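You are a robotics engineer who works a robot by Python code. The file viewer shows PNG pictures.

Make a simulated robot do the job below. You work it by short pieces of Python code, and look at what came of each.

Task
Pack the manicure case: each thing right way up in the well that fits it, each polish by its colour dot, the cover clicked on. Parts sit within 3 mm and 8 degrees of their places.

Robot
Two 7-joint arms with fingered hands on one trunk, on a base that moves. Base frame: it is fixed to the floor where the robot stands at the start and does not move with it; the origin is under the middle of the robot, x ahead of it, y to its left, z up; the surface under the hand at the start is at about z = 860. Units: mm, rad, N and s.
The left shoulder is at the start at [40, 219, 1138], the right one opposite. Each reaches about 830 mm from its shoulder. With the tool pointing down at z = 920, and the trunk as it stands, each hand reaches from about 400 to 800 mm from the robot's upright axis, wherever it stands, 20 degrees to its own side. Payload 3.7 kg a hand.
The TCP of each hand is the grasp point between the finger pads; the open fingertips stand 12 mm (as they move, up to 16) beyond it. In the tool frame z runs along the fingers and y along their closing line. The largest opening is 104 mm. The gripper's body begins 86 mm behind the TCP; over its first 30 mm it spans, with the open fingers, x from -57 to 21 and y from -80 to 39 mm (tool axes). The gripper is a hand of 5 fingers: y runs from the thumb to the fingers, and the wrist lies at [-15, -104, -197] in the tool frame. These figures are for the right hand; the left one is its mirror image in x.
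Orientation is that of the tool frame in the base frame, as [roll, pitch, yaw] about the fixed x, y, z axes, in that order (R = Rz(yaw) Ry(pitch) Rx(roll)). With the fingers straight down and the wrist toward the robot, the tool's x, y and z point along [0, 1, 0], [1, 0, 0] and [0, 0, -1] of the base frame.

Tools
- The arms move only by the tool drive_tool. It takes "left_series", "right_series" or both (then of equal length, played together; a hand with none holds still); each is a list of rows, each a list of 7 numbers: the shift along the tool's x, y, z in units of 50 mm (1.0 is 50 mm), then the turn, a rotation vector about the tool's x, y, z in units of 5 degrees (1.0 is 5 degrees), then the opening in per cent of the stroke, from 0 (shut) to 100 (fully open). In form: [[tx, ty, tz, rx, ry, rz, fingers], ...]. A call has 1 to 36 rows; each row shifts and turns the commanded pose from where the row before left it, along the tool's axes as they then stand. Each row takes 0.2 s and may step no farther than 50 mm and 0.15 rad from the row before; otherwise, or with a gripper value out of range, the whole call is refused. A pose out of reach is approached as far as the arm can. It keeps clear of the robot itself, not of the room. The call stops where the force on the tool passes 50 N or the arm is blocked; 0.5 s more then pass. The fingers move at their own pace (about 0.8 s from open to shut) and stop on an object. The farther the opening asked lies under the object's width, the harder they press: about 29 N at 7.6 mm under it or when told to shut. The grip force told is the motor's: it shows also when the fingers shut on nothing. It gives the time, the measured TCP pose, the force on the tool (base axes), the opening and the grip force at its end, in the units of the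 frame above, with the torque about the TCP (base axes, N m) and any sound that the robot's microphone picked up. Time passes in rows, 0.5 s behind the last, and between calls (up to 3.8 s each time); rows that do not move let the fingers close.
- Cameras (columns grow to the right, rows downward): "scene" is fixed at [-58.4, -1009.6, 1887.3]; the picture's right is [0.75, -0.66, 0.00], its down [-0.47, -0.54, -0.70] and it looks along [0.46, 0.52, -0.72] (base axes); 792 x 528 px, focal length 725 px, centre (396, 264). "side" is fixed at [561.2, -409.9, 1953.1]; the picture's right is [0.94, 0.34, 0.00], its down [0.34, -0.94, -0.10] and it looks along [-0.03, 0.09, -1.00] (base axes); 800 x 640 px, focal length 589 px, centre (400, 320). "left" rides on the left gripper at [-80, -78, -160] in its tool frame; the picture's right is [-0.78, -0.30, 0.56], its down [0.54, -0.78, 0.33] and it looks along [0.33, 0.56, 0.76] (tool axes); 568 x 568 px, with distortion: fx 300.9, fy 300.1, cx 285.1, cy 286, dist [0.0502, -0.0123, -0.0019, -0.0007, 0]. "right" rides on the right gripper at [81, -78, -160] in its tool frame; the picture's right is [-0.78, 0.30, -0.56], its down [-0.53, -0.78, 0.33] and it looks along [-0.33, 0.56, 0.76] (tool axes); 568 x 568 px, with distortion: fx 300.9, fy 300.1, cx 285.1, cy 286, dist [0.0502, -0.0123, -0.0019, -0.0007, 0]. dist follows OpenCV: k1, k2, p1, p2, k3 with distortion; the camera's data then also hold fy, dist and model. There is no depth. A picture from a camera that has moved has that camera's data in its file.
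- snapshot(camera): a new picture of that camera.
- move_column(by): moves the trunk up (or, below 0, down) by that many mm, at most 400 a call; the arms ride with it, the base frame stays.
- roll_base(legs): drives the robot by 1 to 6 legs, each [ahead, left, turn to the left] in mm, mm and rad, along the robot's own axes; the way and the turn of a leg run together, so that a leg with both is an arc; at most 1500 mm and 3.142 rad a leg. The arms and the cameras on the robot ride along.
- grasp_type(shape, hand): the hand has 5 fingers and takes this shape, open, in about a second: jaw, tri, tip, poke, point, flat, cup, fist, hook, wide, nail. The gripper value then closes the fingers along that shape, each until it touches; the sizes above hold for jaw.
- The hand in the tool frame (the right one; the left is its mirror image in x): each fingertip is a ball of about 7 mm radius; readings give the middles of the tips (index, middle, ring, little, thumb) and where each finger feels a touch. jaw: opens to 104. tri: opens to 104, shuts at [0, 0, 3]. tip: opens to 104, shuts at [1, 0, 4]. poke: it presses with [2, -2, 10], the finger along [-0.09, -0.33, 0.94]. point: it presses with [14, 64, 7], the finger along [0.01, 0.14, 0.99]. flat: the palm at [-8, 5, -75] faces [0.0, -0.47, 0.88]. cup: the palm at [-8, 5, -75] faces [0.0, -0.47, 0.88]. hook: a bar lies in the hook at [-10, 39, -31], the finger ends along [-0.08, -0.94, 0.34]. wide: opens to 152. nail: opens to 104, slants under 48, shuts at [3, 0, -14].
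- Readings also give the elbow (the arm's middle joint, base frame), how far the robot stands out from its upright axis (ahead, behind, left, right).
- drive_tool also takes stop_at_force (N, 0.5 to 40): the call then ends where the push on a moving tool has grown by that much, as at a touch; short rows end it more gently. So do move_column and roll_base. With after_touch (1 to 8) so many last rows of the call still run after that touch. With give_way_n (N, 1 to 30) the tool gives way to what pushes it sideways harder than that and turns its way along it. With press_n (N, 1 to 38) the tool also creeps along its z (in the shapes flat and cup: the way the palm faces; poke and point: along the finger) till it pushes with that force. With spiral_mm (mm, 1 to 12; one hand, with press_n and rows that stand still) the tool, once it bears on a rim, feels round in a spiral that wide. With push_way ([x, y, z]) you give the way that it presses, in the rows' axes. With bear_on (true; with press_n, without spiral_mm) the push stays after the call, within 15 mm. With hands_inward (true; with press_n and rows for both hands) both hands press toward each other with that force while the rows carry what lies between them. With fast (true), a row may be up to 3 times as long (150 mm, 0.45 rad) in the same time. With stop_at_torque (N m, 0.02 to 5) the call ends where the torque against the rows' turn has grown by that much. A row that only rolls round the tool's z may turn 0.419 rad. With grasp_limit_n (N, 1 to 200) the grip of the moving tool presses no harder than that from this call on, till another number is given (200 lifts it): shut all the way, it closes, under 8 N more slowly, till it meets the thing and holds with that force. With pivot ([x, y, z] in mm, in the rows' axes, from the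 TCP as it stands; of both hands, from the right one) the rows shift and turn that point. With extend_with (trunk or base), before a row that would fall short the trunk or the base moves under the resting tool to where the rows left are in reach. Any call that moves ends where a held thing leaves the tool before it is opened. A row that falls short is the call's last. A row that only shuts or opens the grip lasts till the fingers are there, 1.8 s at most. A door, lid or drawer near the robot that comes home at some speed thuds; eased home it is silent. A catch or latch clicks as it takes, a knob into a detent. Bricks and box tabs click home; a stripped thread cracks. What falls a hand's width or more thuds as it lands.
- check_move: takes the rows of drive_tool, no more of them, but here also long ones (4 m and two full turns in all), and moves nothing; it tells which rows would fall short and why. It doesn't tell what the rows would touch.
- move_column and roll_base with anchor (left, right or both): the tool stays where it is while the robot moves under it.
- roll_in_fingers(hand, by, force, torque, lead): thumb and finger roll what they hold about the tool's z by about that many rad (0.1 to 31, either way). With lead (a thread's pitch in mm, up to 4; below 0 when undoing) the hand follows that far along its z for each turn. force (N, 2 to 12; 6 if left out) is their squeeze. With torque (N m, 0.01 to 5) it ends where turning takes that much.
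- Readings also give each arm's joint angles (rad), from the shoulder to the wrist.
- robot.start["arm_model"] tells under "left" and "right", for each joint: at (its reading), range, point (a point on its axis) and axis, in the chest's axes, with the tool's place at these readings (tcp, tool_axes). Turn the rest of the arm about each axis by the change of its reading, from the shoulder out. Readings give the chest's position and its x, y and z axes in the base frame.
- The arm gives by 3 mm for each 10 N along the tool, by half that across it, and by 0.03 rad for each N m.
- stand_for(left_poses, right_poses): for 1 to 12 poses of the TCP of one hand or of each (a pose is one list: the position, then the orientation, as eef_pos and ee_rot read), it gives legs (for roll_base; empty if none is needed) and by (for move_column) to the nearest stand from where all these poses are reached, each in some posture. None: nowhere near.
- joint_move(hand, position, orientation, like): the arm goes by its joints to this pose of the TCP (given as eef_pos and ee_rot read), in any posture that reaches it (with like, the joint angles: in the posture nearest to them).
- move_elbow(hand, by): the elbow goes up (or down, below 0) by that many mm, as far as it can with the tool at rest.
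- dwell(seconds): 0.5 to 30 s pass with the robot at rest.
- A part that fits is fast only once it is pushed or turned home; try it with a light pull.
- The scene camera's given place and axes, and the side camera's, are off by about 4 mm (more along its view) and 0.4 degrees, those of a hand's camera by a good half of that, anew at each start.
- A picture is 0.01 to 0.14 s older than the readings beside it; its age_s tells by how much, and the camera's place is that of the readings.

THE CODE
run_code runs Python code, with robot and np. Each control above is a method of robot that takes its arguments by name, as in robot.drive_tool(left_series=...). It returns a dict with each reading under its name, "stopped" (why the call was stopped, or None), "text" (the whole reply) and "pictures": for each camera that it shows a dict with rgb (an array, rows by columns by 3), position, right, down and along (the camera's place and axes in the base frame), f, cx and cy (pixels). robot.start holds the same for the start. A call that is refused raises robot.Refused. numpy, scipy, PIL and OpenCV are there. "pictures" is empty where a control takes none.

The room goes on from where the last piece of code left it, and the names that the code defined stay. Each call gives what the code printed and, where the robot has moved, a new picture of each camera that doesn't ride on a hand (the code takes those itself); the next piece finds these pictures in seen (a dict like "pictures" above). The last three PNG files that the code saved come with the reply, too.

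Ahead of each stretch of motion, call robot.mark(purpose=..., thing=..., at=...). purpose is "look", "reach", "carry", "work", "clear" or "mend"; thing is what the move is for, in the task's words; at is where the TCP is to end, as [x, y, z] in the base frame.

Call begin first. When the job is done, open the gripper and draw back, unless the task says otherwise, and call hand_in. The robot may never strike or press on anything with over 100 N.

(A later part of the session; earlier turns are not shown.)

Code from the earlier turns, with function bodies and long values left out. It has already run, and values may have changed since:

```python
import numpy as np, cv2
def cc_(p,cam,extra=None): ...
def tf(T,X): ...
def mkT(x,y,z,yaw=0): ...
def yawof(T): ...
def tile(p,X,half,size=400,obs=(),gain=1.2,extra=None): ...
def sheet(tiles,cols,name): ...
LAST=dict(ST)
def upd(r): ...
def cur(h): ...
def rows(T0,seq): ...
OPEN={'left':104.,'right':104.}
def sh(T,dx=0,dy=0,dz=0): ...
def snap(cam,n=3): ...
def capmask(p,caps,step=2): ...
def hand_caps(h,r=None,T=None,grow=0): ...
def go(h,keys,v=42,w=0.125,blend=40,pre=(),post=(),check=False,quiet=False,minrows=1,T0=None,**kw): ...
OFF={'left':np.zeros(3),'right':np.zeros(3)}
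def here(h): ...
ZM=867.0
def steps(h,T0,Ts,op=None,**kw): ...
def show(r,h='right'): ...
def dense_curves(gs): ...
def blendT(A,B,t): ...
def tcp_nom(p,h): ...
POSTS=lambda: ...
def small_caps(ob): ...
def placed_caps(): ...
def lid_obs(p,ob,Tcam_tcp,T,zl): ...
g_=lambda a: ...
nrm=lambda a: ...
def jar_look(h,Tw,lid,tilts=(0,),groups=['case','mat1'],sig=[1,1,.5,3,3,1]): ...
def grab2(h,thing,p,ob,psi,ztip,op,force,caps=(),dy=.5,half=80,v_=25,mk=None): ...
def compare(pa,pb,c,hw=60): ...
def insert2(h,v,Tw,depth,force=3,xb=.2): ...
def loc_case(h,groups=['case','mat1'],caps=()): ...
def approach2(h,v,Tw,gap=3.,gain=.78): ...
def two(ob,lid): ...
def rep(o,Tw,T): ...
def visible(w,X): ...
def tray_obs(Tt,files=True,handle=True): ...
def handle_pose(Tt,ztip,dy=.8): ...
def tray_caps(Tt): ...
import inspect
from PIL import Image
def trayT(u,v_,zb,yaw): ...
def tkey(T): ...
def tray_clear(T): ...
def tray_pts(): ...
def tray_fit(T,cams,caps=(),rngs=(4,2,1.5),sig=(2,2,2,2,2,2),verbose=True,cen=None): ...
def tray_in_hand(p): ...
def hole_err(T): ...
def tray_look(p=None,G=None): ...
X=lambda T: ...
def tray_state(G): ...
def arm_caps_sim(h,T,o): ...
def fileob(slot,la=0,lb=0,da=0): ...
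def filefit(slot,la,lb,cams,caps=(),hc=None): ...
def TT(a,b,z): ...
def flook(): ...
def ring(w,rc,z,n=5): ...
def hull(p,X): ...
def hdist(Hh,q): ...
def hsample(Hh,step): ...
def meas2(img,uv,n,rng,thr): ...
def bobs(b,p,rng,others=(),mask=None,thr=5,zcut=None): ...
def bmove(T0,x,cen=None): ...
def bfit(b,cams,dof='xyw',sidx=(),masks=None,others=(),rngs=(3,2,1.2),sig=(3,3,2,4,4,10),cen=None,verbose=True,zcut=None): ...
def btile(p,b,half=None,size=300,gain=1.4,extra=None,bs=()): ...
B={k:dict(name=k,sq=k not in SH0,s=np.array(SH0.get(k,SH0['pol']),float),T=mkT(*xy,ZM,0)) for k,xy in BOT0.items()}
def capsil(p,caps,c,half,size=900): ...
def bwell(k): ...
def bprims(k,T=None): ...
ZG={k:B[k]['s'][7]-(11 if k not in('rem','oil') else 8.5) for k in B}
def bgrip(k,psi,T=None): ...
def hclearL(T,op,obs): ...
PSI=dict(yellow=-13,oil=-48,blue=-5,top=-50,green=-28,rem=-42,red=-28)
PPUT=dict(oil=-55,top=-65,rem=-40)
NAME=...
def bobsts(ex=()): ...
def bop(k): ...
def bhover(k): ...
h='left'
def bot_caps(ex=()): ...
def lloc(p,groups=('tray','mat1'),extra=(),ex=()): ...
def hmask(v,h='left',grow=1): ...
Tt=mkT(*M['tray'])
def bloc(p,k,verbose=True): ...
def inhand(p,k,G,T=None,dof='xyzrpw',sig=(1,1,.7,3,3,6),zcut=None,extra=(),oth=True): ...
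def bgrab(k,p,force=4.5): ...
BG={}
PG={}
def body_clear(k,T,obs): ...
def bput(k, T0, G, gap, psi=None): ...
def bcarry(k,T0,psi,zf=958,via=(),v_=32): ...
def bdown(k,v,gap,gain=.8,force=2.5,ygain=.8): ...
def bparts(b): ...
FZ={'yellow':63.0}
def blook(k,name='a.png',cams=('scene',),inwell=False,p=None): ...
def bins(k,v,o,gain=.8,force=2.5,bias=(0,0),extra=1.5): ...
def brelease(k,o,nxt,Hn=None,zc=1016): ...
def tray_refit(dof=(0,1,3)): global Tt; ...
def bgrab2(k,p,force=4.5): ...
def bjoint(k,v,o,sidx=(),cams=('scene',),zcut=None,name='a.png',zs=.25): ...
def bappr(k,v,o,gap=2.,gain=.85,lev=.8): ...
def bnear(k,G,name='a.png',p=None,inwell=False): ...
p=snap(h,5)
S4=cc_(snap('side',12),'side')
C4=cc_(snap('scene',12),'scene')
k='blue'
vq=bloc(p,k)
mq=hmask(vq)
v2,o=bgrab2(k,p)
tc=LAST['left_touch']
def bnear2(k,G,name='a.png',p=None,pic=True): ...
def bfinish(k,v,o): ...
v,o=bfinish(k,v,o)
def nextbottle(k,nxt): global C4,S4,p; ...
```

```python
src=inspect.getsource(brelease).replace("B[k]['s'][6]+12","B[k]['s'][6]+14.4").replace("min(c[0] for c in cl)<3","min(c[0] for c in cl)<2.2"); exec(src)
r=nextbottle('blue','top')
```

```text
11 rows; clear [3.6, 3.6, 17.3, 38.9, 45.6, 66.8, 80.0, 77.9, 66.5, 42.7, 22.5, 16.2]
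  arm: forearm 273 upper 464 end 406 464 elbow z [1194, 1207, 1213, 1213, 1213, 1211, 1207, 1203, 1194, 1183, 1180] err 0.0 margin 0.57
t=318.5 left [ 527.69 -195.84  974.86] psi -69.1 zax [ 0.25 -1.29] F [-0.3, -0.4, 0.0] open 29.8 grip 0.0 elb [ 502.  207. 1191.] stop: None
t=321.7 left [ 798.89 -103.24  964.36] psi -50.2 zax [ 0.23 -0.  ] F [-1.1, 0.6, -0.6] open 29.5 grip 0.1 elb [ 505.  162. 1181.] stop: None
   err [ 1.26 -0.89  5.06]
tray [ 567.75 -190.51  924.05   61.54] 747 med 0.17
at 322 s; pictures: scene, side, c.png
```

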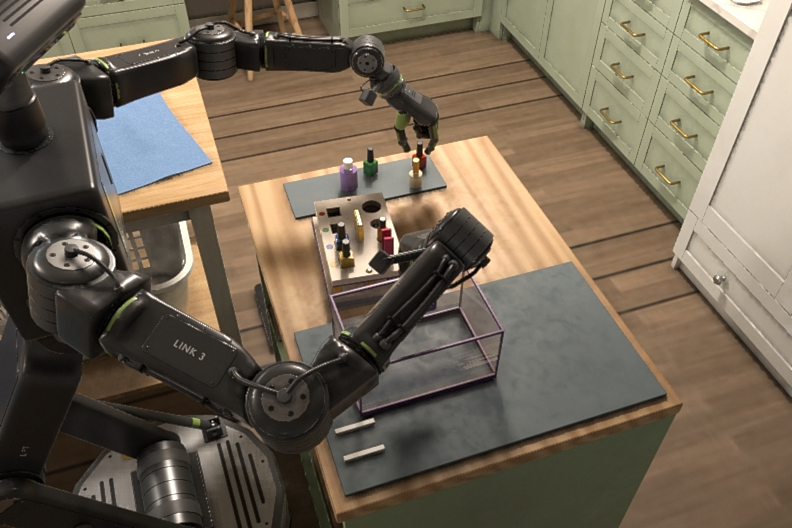

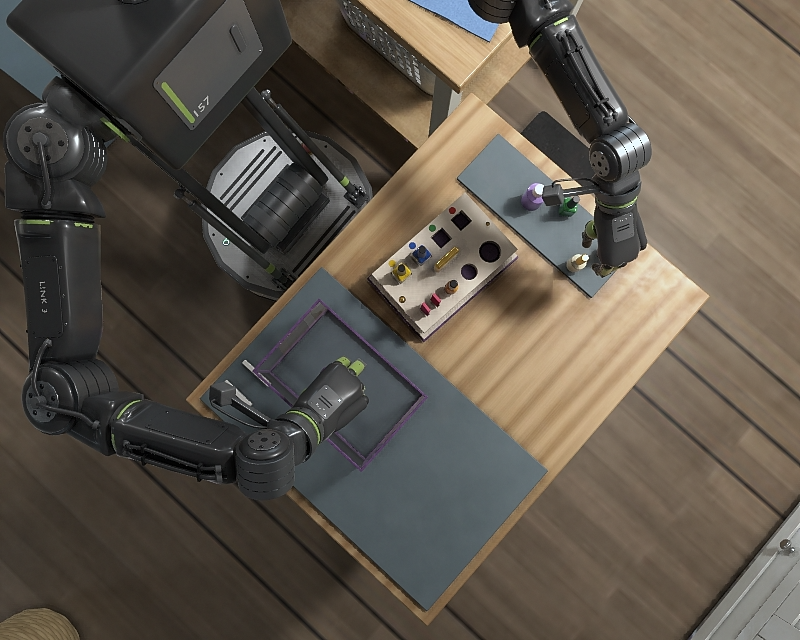

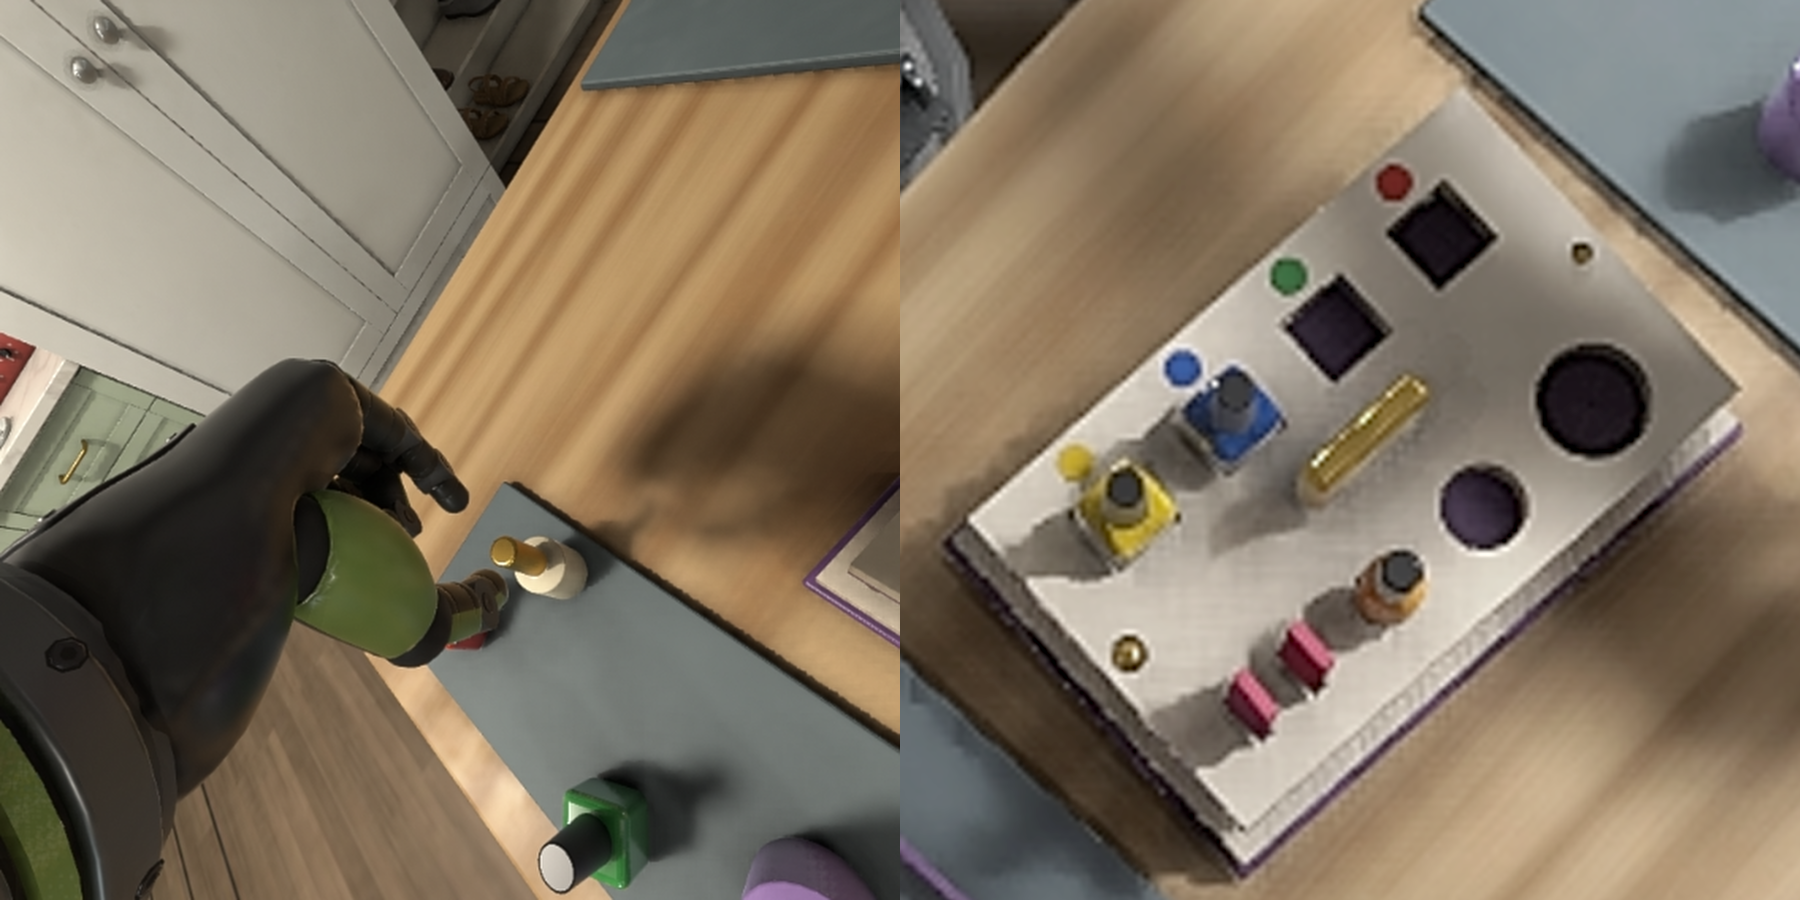

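```python
def bgrab3(k,p,force=4.):
    op=OPEN[h]; Tp=bgrip(k,PSI[k]); Tp[:3,3]+=Tp[:3,1]*.3; robot.mark(purpose='reach',thing=NAME[k],at=list(map(float,Tp[:3,3])))
    v=bloc(p,k); T1=sh(Tp,dz=3); T1[:2,3]=v['tcp'][:2,3]+.85*(T1[:2,3]-v['tcp'][:2,3]); r=go(h,[(T1,op)],v=25,T0=v['tcp'],quiet=True)
    for i in range(3):
        v1=bloc(snap(h,4),k); e=(Tp-v1['tcp'])[:3,3]; et=e@Tp[:3,:3]; print('  to go in tool',et)
        if np.hypot(*e[:2])>4.5: print('TOO FAR'); return None
        if i==2 or (abs(et[0])<.7 and abs(et[1])<1.3): break
        T2=Tp.copy(); T2[:2,3]-=.1*e[:2]; T2[2,3]+=1.2 if i==0 else 0
        r=upd(robot.drive_tool(left_series=rows(v1['tcp'],[(T2,op)])))
    T2=Tp.copy(); T2[:2,3]-=.3*e[:2]
    r=upd(robot.drive_tool(left_series=rows(v1['tcp'],[(T2,op),(T2,0)]),grasp_limit_n=force)); OPEN[h]=0; show(r,h)
    p=snap(h,5); T=blendT(tcp_nom(p,h),cur(h),.4); T[:2,3]=here(h)[:2,3]; T[2,3]=.7*T[2,3]+.3*Tp[2,3]; OFF[h]=T[:3,3]-cur(h)[:3,3]
    v2,o,G=inhand(p,k,np.linalg.inv(T)@B[k]['T'],T,sig=(1.5,1.5,.15,1,1,4)); BG[k]=G; PG[k]=p; FZ[k]=G[2,3]
    Image.fromarray(btile(v2['pc'],o,70,900)).save('b.png'); return v2,o
def gripok(k):
    tc=LAST['left_touch']; return tc[0] is not None and tc[4] is not None and abs(tf(BG[k],[0,0,ZG[k]])[0])<1.8
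k='top'; vq=bloc(p,k); o_=bfit(B['green'],[vq['pc']],'xyw',(),[hmask(vq)],[B[j] for j in B if j!='green'],(3,2,1.2))
v2,o=bgrab3(k,p)
if gripok(k):
    r=bcarry(k,v2['tcp'],PPUT[k])
    if r and not r['stopped']: v,o=blook(k)
```

```text
tcp by top [ 801.64 -103.07  962.09] off [ 1.24 -0.47 -1.11] 73 130
  green [749.87  -7.21 867.  ] yaw 11.7 tilt [0. 0.] 91/158 med 0.32 sd [0.06 0.07 0.84]
  tcp by top [ 801.67 -103.07  962.03] off [ 1.27 -0.47 -1.17] 74 130
  tcp by top [ 797.96 -103.37  928.34] off [ 2.26  0.93 -0.16] 85 115
  to go in tool [ 0.39 -0.69 -0.56]
t=324.3 left [ 797.66 -102.87  929.44] psi -49.8 zax [ 0.02 -0.03] F [-0.2, 0.0, 0.6] open 9.9 grip 3.7 elb [ 506.  165. 1160.] stop: None
    ['left_touch: [[-0.4, 4.9, 4.5], -, -, -, [0.4, -8.4, 1.2]]']
  in hand: foot [-0.2  -1.45 62.48] cap [ 0.57 -2.75  4.1 ] tilt [ 0.75 -1.28] yaw 0.0 world tilt [-0.29  1.4 ] 57 92
  arm: forearm 304 upper 459 end 304 476 elbow z [1160, 1169, 1183, 1197, 1201, 1202, 1203, 1204, 1205, 1204, 1199, 1196] err 0.0 margin 0.85
12 rows (16.9, 'tray') (26.7, 'oil.cap') psi -65.0
t=327.7 left [ 617.16 -193.27 1001.46] psi -65.4 zax [-0.33 -0.25] F [-1.0, -0.7, 0.6] open 8.8 grip 4.3 elb [ 502.  191. 1199.] stop: None
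    ['left_touch: [[-0.4, 5.0, 4.0], -, -, -, [-0.2, -8.8, 3.2]]']
   err [2.05 1.08 3.93]
  located: 158/285 pts, med 0.31 px; tcp [ 613.36 -193.44 1001.08] d [ 0.07  0.76  1.44  0.02 -0.03 -0.09]
  in hand: foot [ 0.03 -2.91 62.45] cap [ 0.07 -3.14  4.05] tilt [ 0.04 -0.23] yaw -15.6 world tilt [0.3  0.45] 69 99
  vs well: foot [ 0.63  3.24 28.78] shoulder [0.97 3.2 ] yaw 12.9 tilt [ 0.54 -0.05]
at 328 s; pictures: scene, side, b.png, a.png
```

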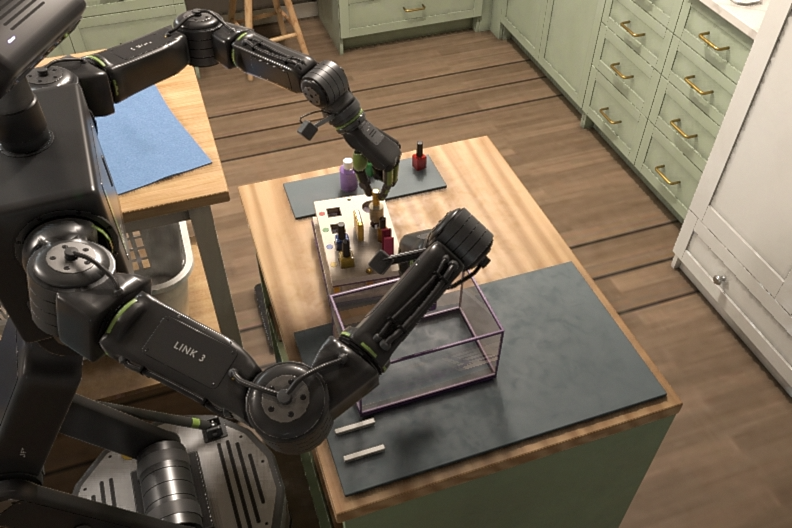

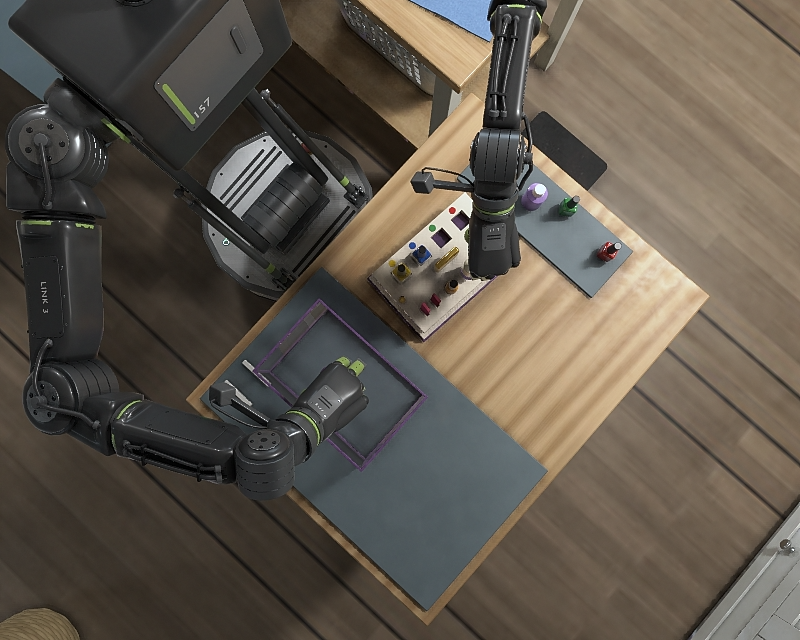

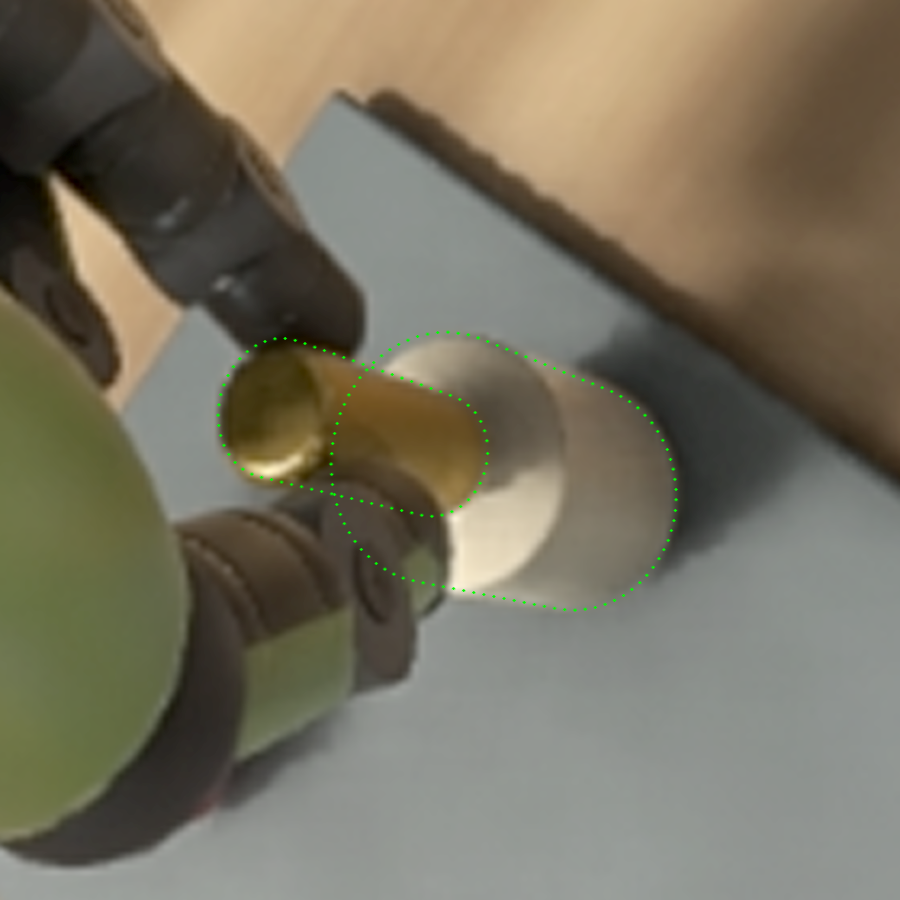

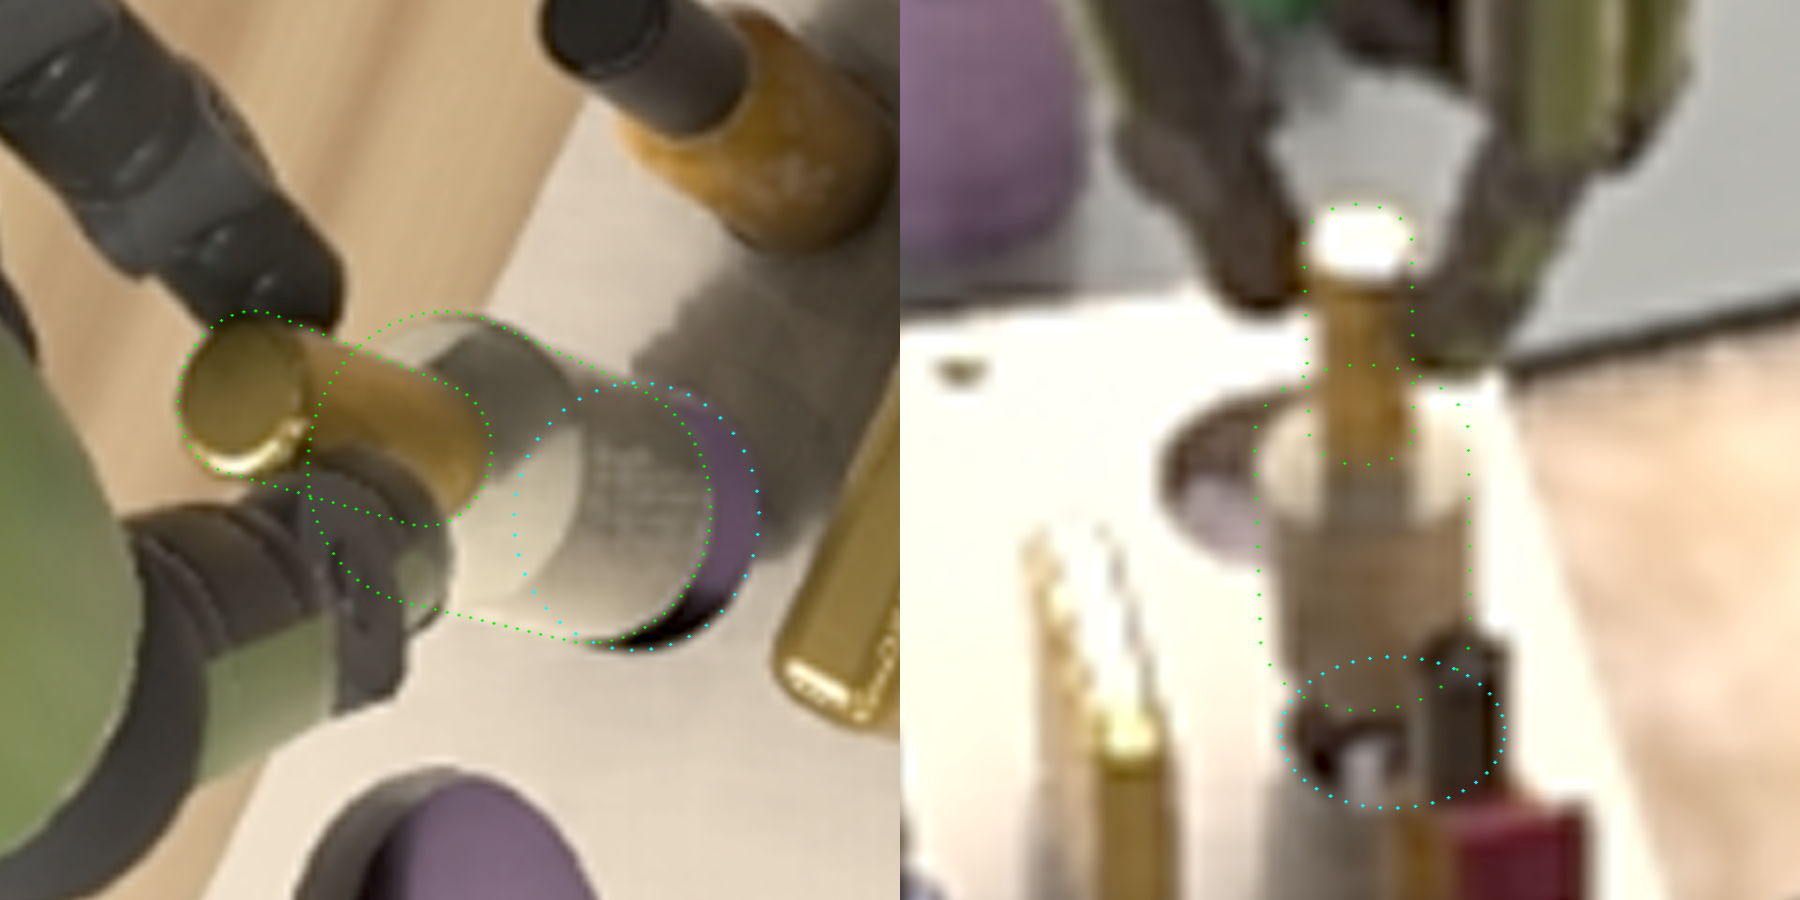

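```python
v,o=bfinish(k,v,o)
```

```text
t=328.6 left [ 615.66 -192.64  988.68] psi -65.4 zax [-0.33 -0.25] F [-0.5, -0.4, -0.4] open 7.6 grip 4.1 elb [ 502.  193. 1190.] stop: None
    ['left_touch: [[0.1, 4.9, 3.9], -, -, -, [0.0, -8.1, 2.6]]']
  located: 140/269 pts, med 0.37 px; tcp [ 614.99 -194.86  989.94] d [ 0.89 -1.63  2.58  0.03  0.02 -0.06]
   kept vs well: foot [ 0.1   1.1  17.63] shoulder [0.48 1.09] yaw 12.9 tilt [ 0.59 -0.03] 255 504
   fit  vs well: foot [-1.08  0.15 17.58] shoulder [0.13 0.7 ] yaw 12.9 tilt [1.89 0.86] 72 98
   cap in hand [ 0.21 -3.18  4.13]
t=330.2 left [ 613.99 -195.26  985.24] psi -65.4 zax [-0.43 -0.3 ] F [0.4, -0.6, -0.8] open 7.7 grip 4.5 elb [ 504.  190. 1191.] stop: stopped in row 5 (left hand): the force on the tool changed by as much as was asked; the c
    ['left_touch: [[-0.6, 3.7, 4.8], -, -, -, [-0.5, -9.8, 3.1]]']
   foot now 12.9 over the floor
  located: 140/260 pts, med 0.34 px; tcp [ 616.33 -193.97  985.11] d [ 1.49  0.39  0.59 -0.01 -0.   -0.09]
   kept vs well: foot [ 0.31 -0.57 12.76] shoulder [ 1.54 -0.04] yaw 12.9 tilt [1.92 0.82] 255 504
   fit  vs well: foot [ 0.59 -0.3  12.71] shoulder [1.83 0.14] yaw 12.9 tilt [1.93 0.69] 52 68
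at 330 s; pictures: scene, side, b.png, a.png
```

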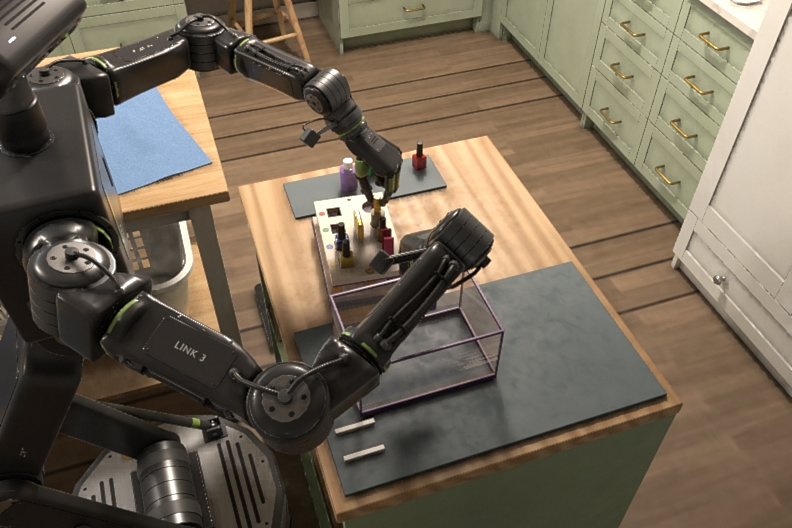

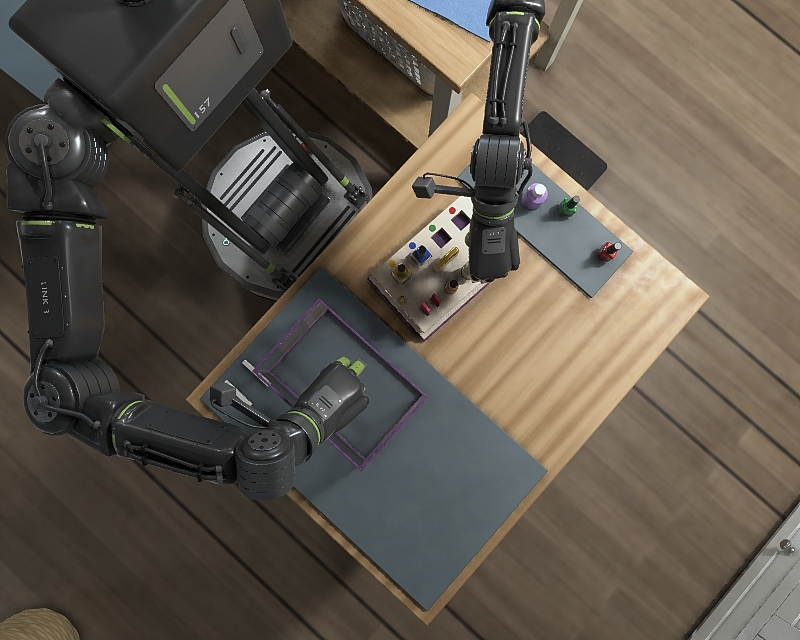

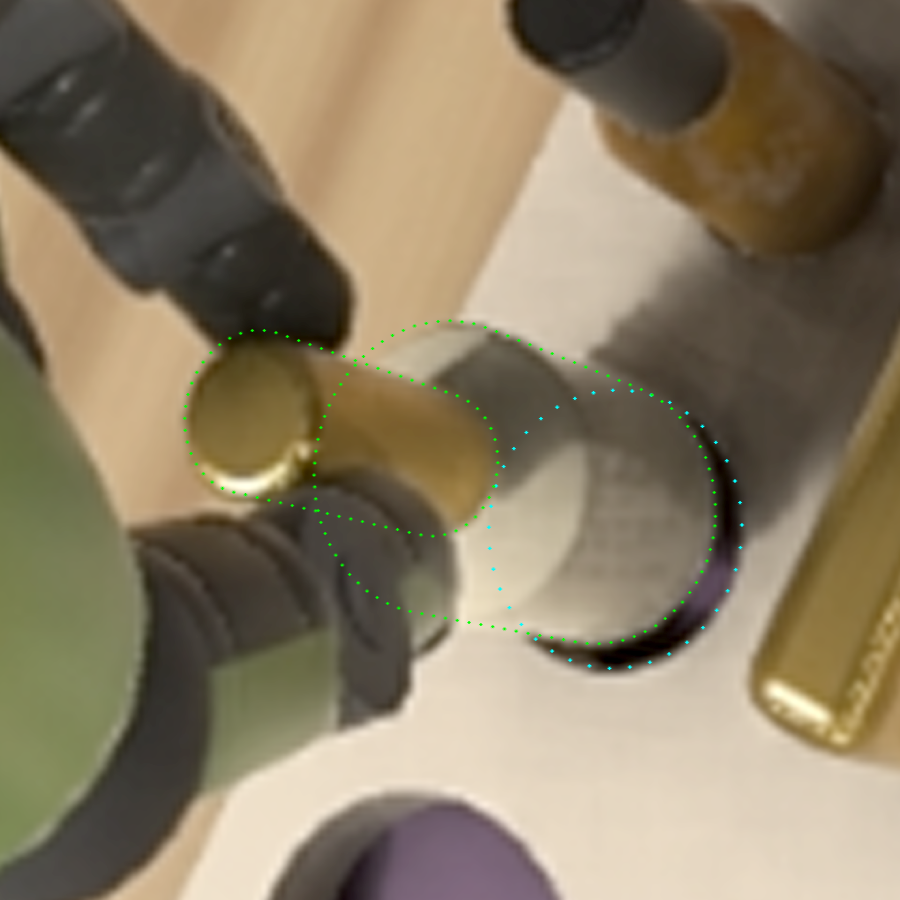

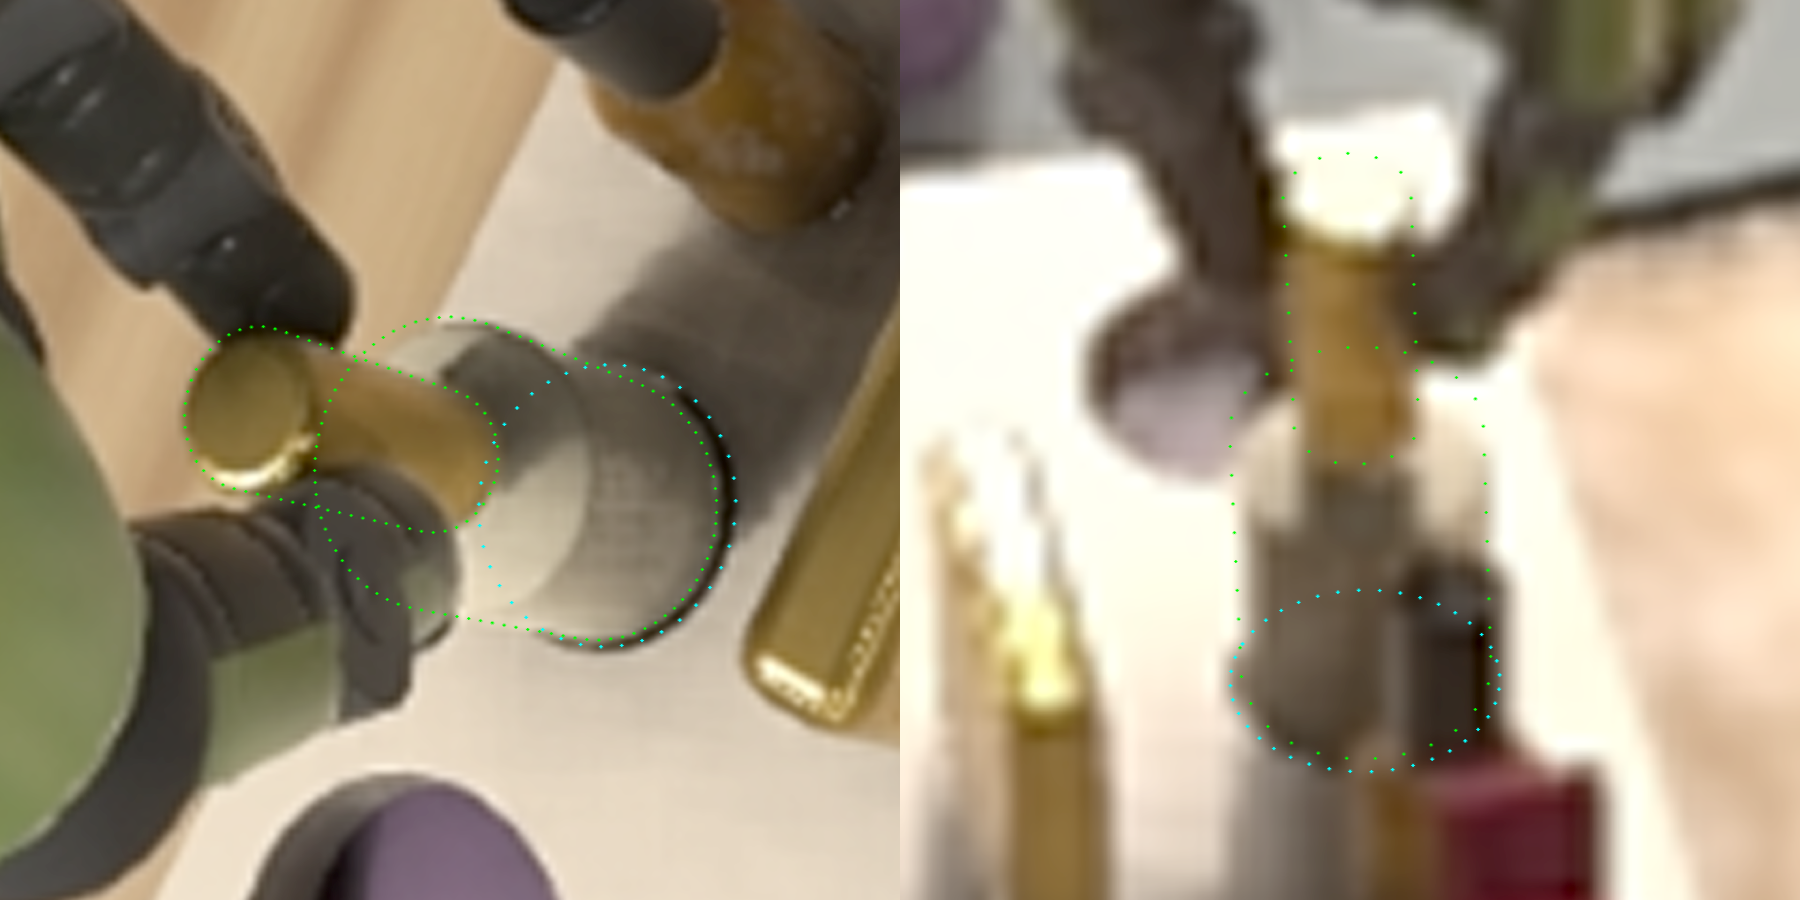

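```python
BG[k]=np.linalg.inv(v['tcp'])@o['T']
T0=v['tcp']; W=bwell(k); d=-W[:3,0]*.6+W[:3,1]*.15; T1=sh(T0,*d[:2],0)
r=steps(h,T0,[sh(T1,dz=.2)]+[sh(T1,dz=-z) for z in (1,3,6,9.5,12.5,14.5)],stop_at_force=3); print(r.get('left_touch'))
v,o=bnear(k,BG[k],inwell=True)
```

```text
t=331.9 left [ 617.03 -195.47  972.21] psi -65.4 zax [-0.28 -0.35] F [0.8, 0.5, 2.3] open 7.7 grip 3.9 elb [ 505.  192. 1183.] stop: None
    ['left_touch: [[0.0, 4.0, 4.1], -, -, -, [0.5, -10.2, 2.9]]']
[[0.0, 4.0, 4.1], None, None, None, [0.5, -10.2, 2.9]]
  located: 131/246 pts, med 0.29 px; tcp [ 616.06 -194.45  972.48] d [ 1.65  0.97  1.45 -0.03 -0.02 -0.09]
   kept vs well: foot [ 0.02 -0.44  0.07] shoulder [1.26 0.09] yaw 12.9 tilt [1.94 0.83] 255 504
   fit  vs well: foot [0.93 0.05 0.14] shoulder [1.59 0.2 ] yaw 12.9 tilt [1.03 0.23] 43 60
at 332 s; pictures: scene, side, a.png
```

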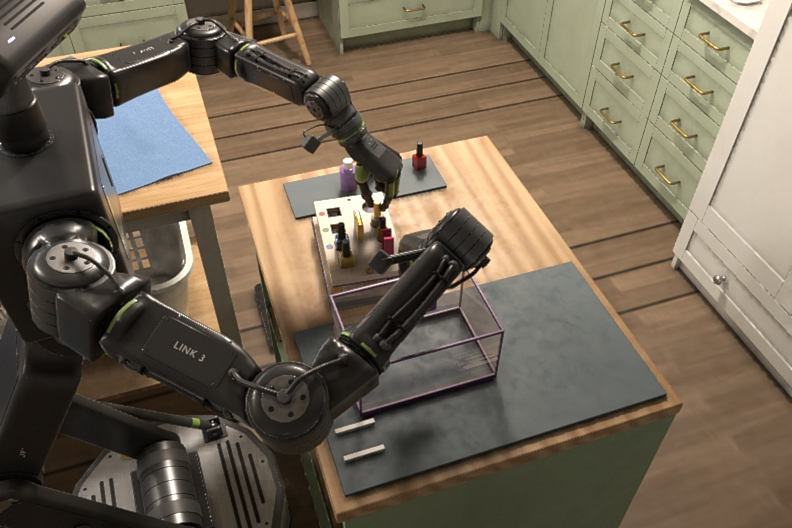

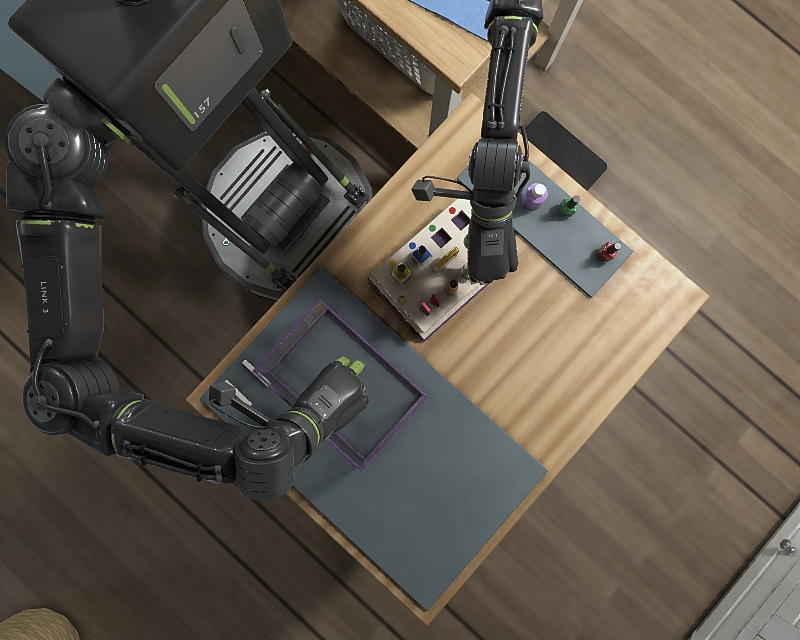

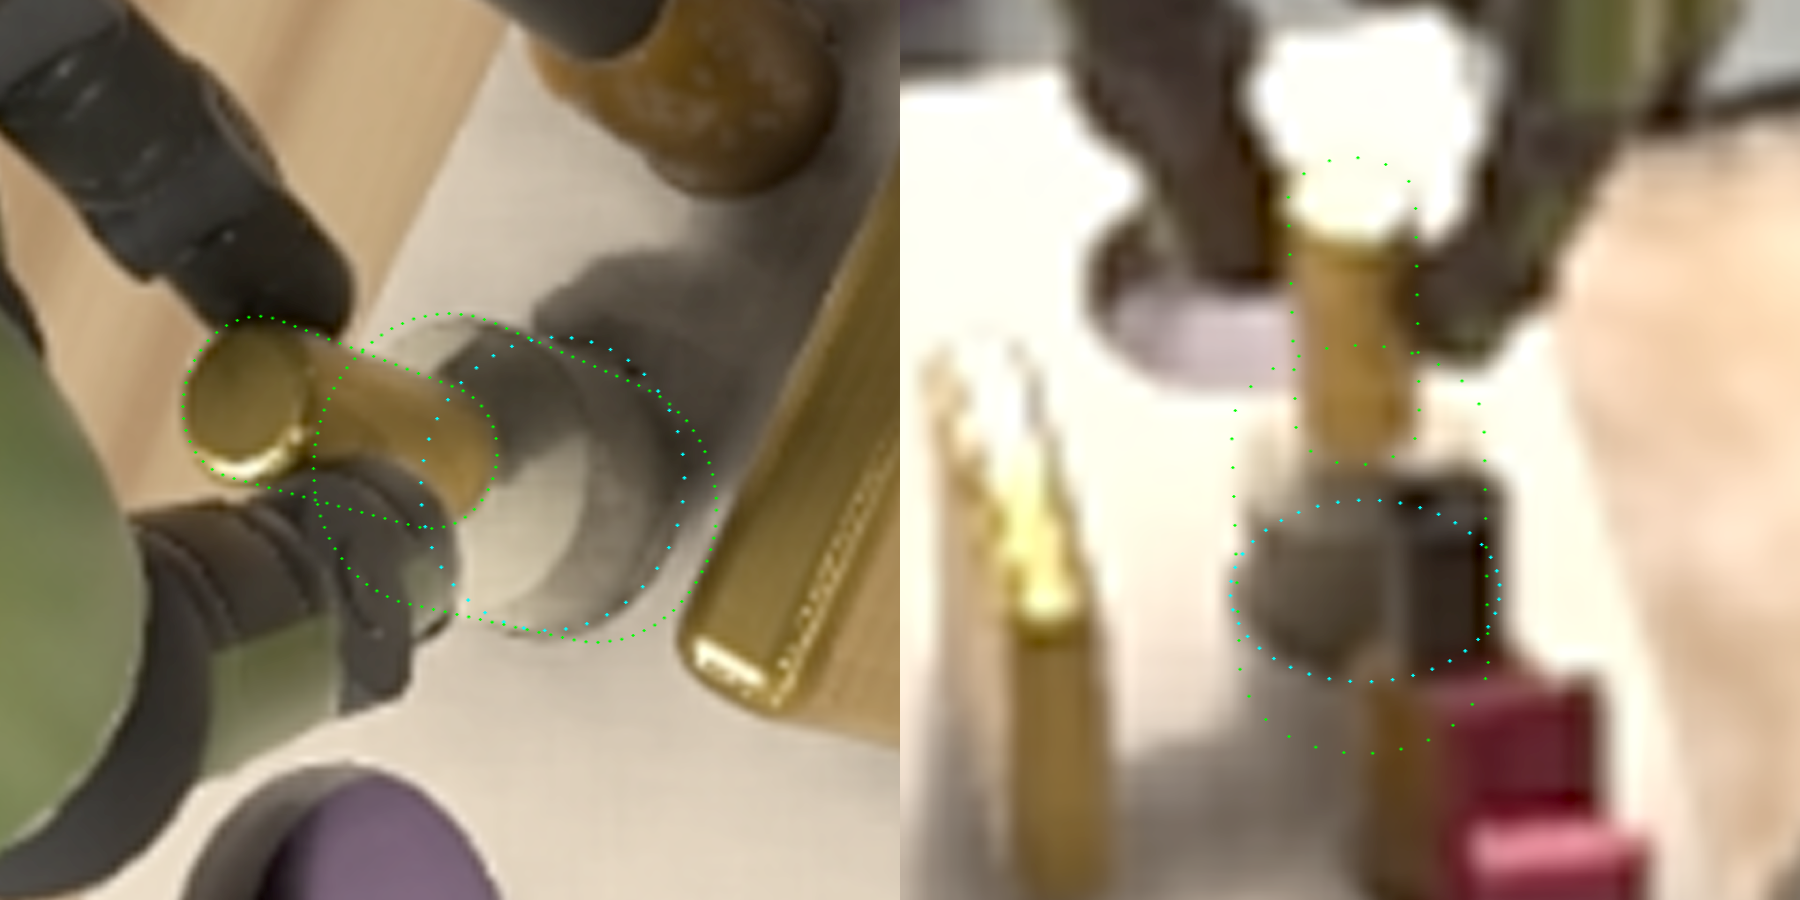

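```python
exec(src.replace("min(c[0] for c in cl)<2.2","min(c[0] for c in cl)<.5"))
B['green']['T']=mkT(750.0,-7.05,ZM,12)
r=nextbottle('top','green')
```

```text
10 rows; clear [4.9, 4.9, 19.0, 32.7, 61.3, 81.7, 68.7, 55.5, 43.9, 22.8, 16.0]
  arm: forearm 296 upper 476 end 438 490 elbow z [1185, 1196, 1202, 1204, 1205, 1204, 1202, 1197, 1189, 1186] err 0.0 margin 0.88
t=333.4 left [ 616.96 -192.95  972.38] psi -65.4 zax [-0.33 -0.25] F [0.4, 0.2, 0.3] open 25.5 grip 0.1 elb [ 505.  192. 1183.] stop: None
t=335.9 left [749.26  -5.95 958.88] psi -27.9 zax [0.06 0.03] F [0.0, -0.1, 0.3] open 25.4 grip 0.0 elb [ 472.  277. 1186.] stop: None
   err [-0.74  1.1  -1.32]
tray [ 567.76 -190.46  924.05   61.57] 674 med 0.17
at 336 s; pictures: scene, side, c.png
```

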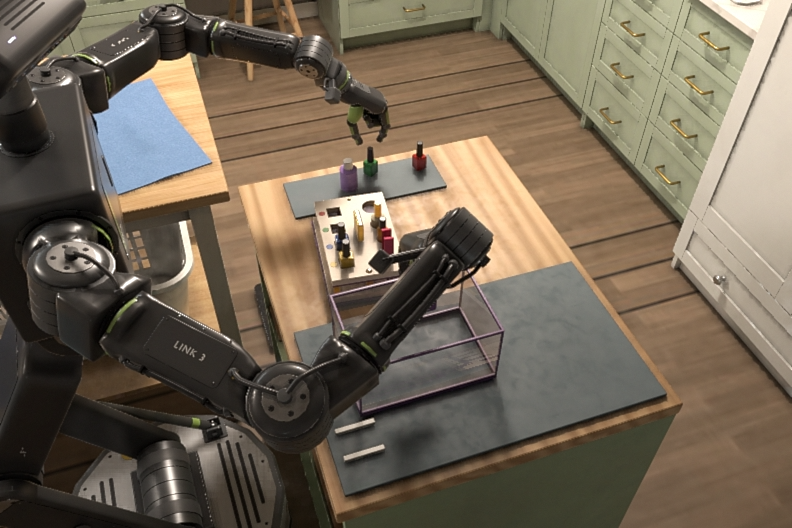

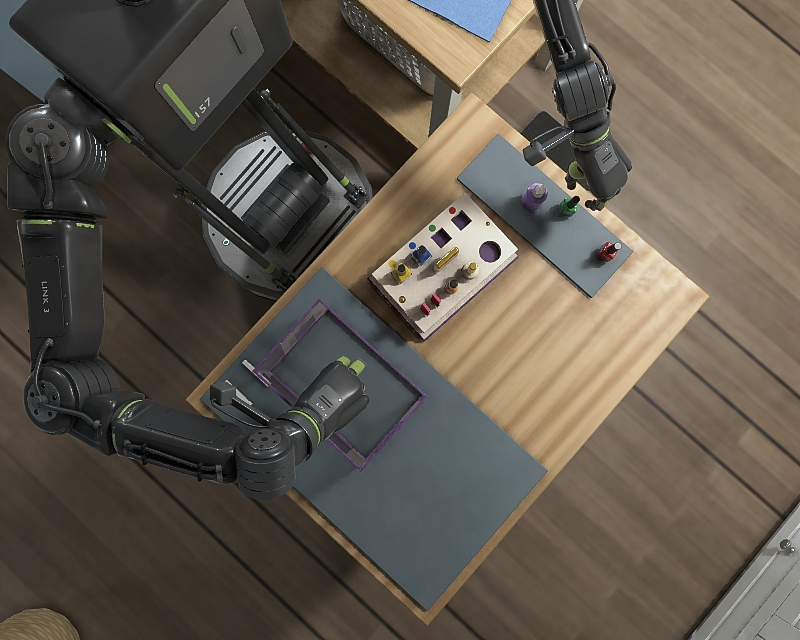

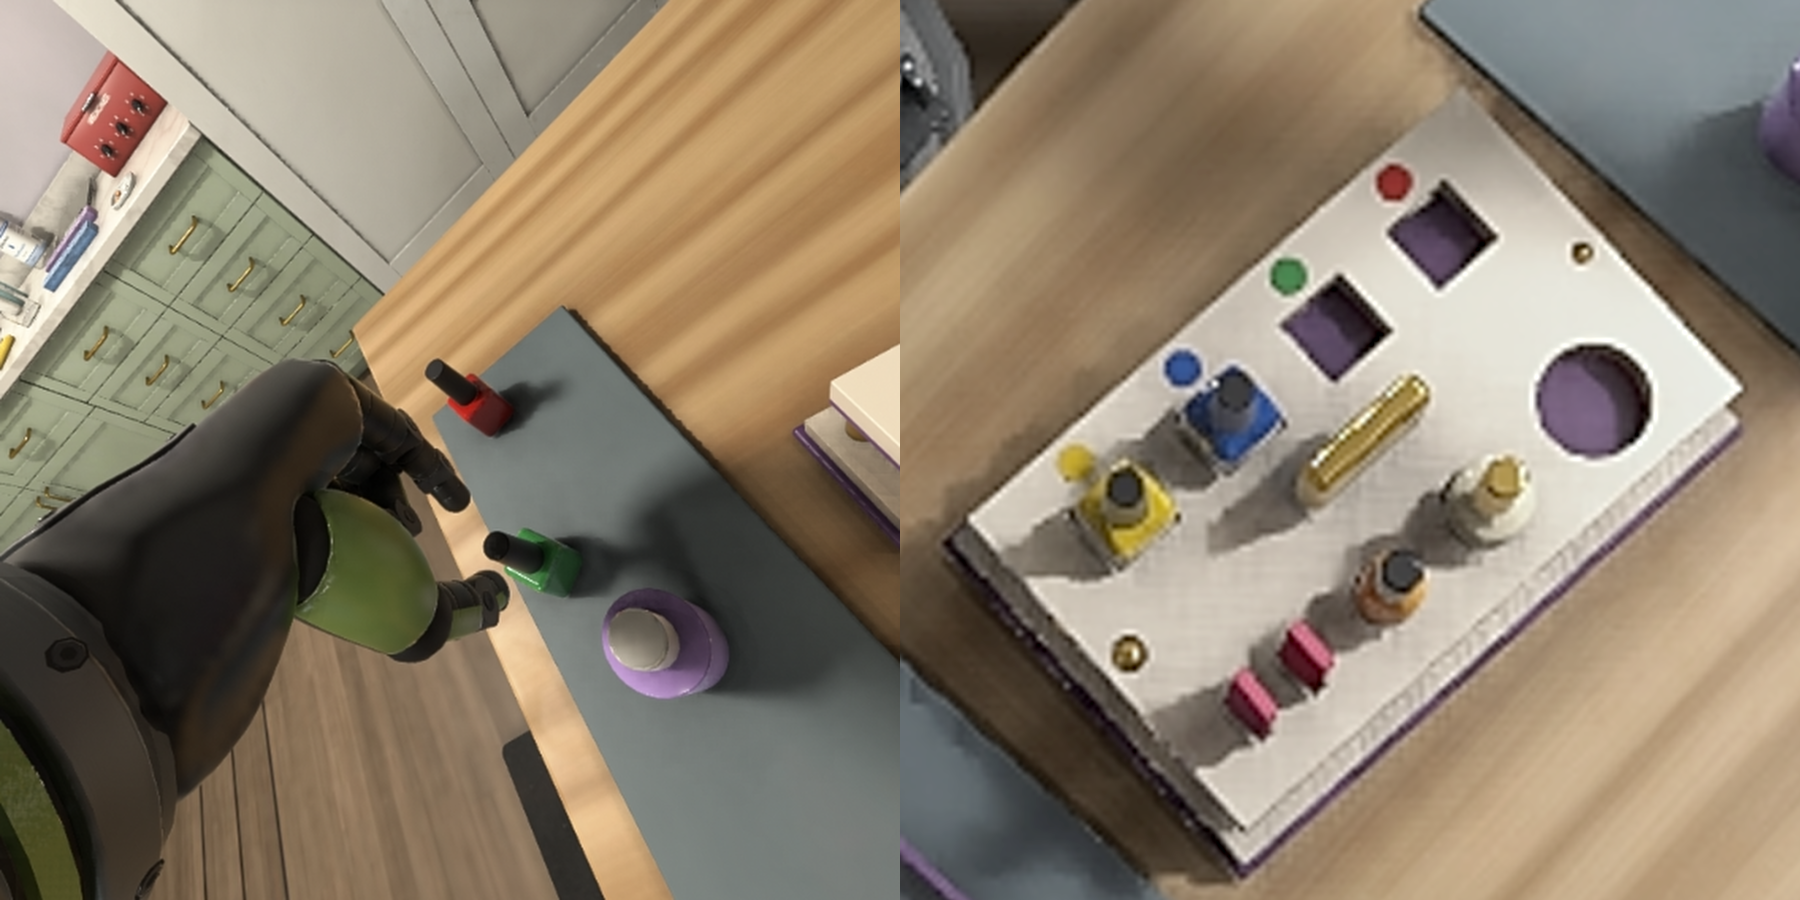

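```python
k='green'; v2,o=bgrab3(k,p)
if gripok(k):
    r=bcarry(k,v2['tcp'],-68,via=[(.75,tf(Tt,[75,22,0])[:2])])
    if r and not r['stopped']: v,o=blook(k)
```

```text
tcp by green [751.74  -5.58 957.9 ] off [ 1.64  1.22 -0.1 ] 99 133
  tcp by green [748.54  -7.46 933.72] off [-0.16  0.34 -0.68] 94 126
  to go in tool [1.05 1.4  4.02]
  tcp by green [751.03  -7.76 931.21] off [ 0.63  0.94 -0.79] 99 131
  to go in tool [ 0.14 -0.94  1.51]
t=339.7 left [750.43  -7.56 928.01] psi -27.8 zax [-0.13  0.2 ] F [0.3, 0.5, -0.2] open 8.1 grip 4.4 elb [ 474.  273. 1173.] stop: None
    ['left_touch: [[-1.2, 6.2, 5.2], -, -, -, [0.2, -7.6, 3.2]]']
  in hand: foot [-0.88 -2.16 62.21] cap [-0.74 -2.07  3.01] tilt [0.13 0.09] yaw 5.7 world tilt [ 0.25 -0.1 ] 81 105
  arm: forearm 312 upper 489 end 312 489 elbow z [1173, 1180, 1191, 1202, 1206, 1206, 1206, 1205, 1205, 1205, 1204, 1202, 1195, 1192] err 0.0 margin 0.53
14 rows (17.0, 'tray') (25.7, 'handle') psi -62.1
t=343.0 left [ 550.03 -151.56  995.9 ] psi -62.2 zax [ 0.07 -0.39] F [0.5, 0.1, 0.2] open 7.0 grip 4.2 elb [ 490.  242. 1196.] stop: None
    ['left_touch: [[-1.2, 5.8, 4.6], -, -, -, [-1.1, -8.1, 3.8]]']
   err [ 0.76  2.1  -1.37]
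  located: 136/207 pts, med 0.18 px; tcp [ 548.04 -152.48  997.1 ] d [-0.2   0.58  1.64  0.05 -0.05 -0.09]
  in hand: foot [-1.91 -3.2  62.25] cap [-2.76 -3.45  3.06] tilt [-0.82 -0.25] yaw -24.6 world tilt [-0.87  0.29] 67 86
  vs well: foot [-0.23  2.82 24.98] shoulder [-0.33  3.37] yaw 3.8 tilt [-0.16  0.91]
at 343 s; pictures: scene, side, b.png, a.png
```

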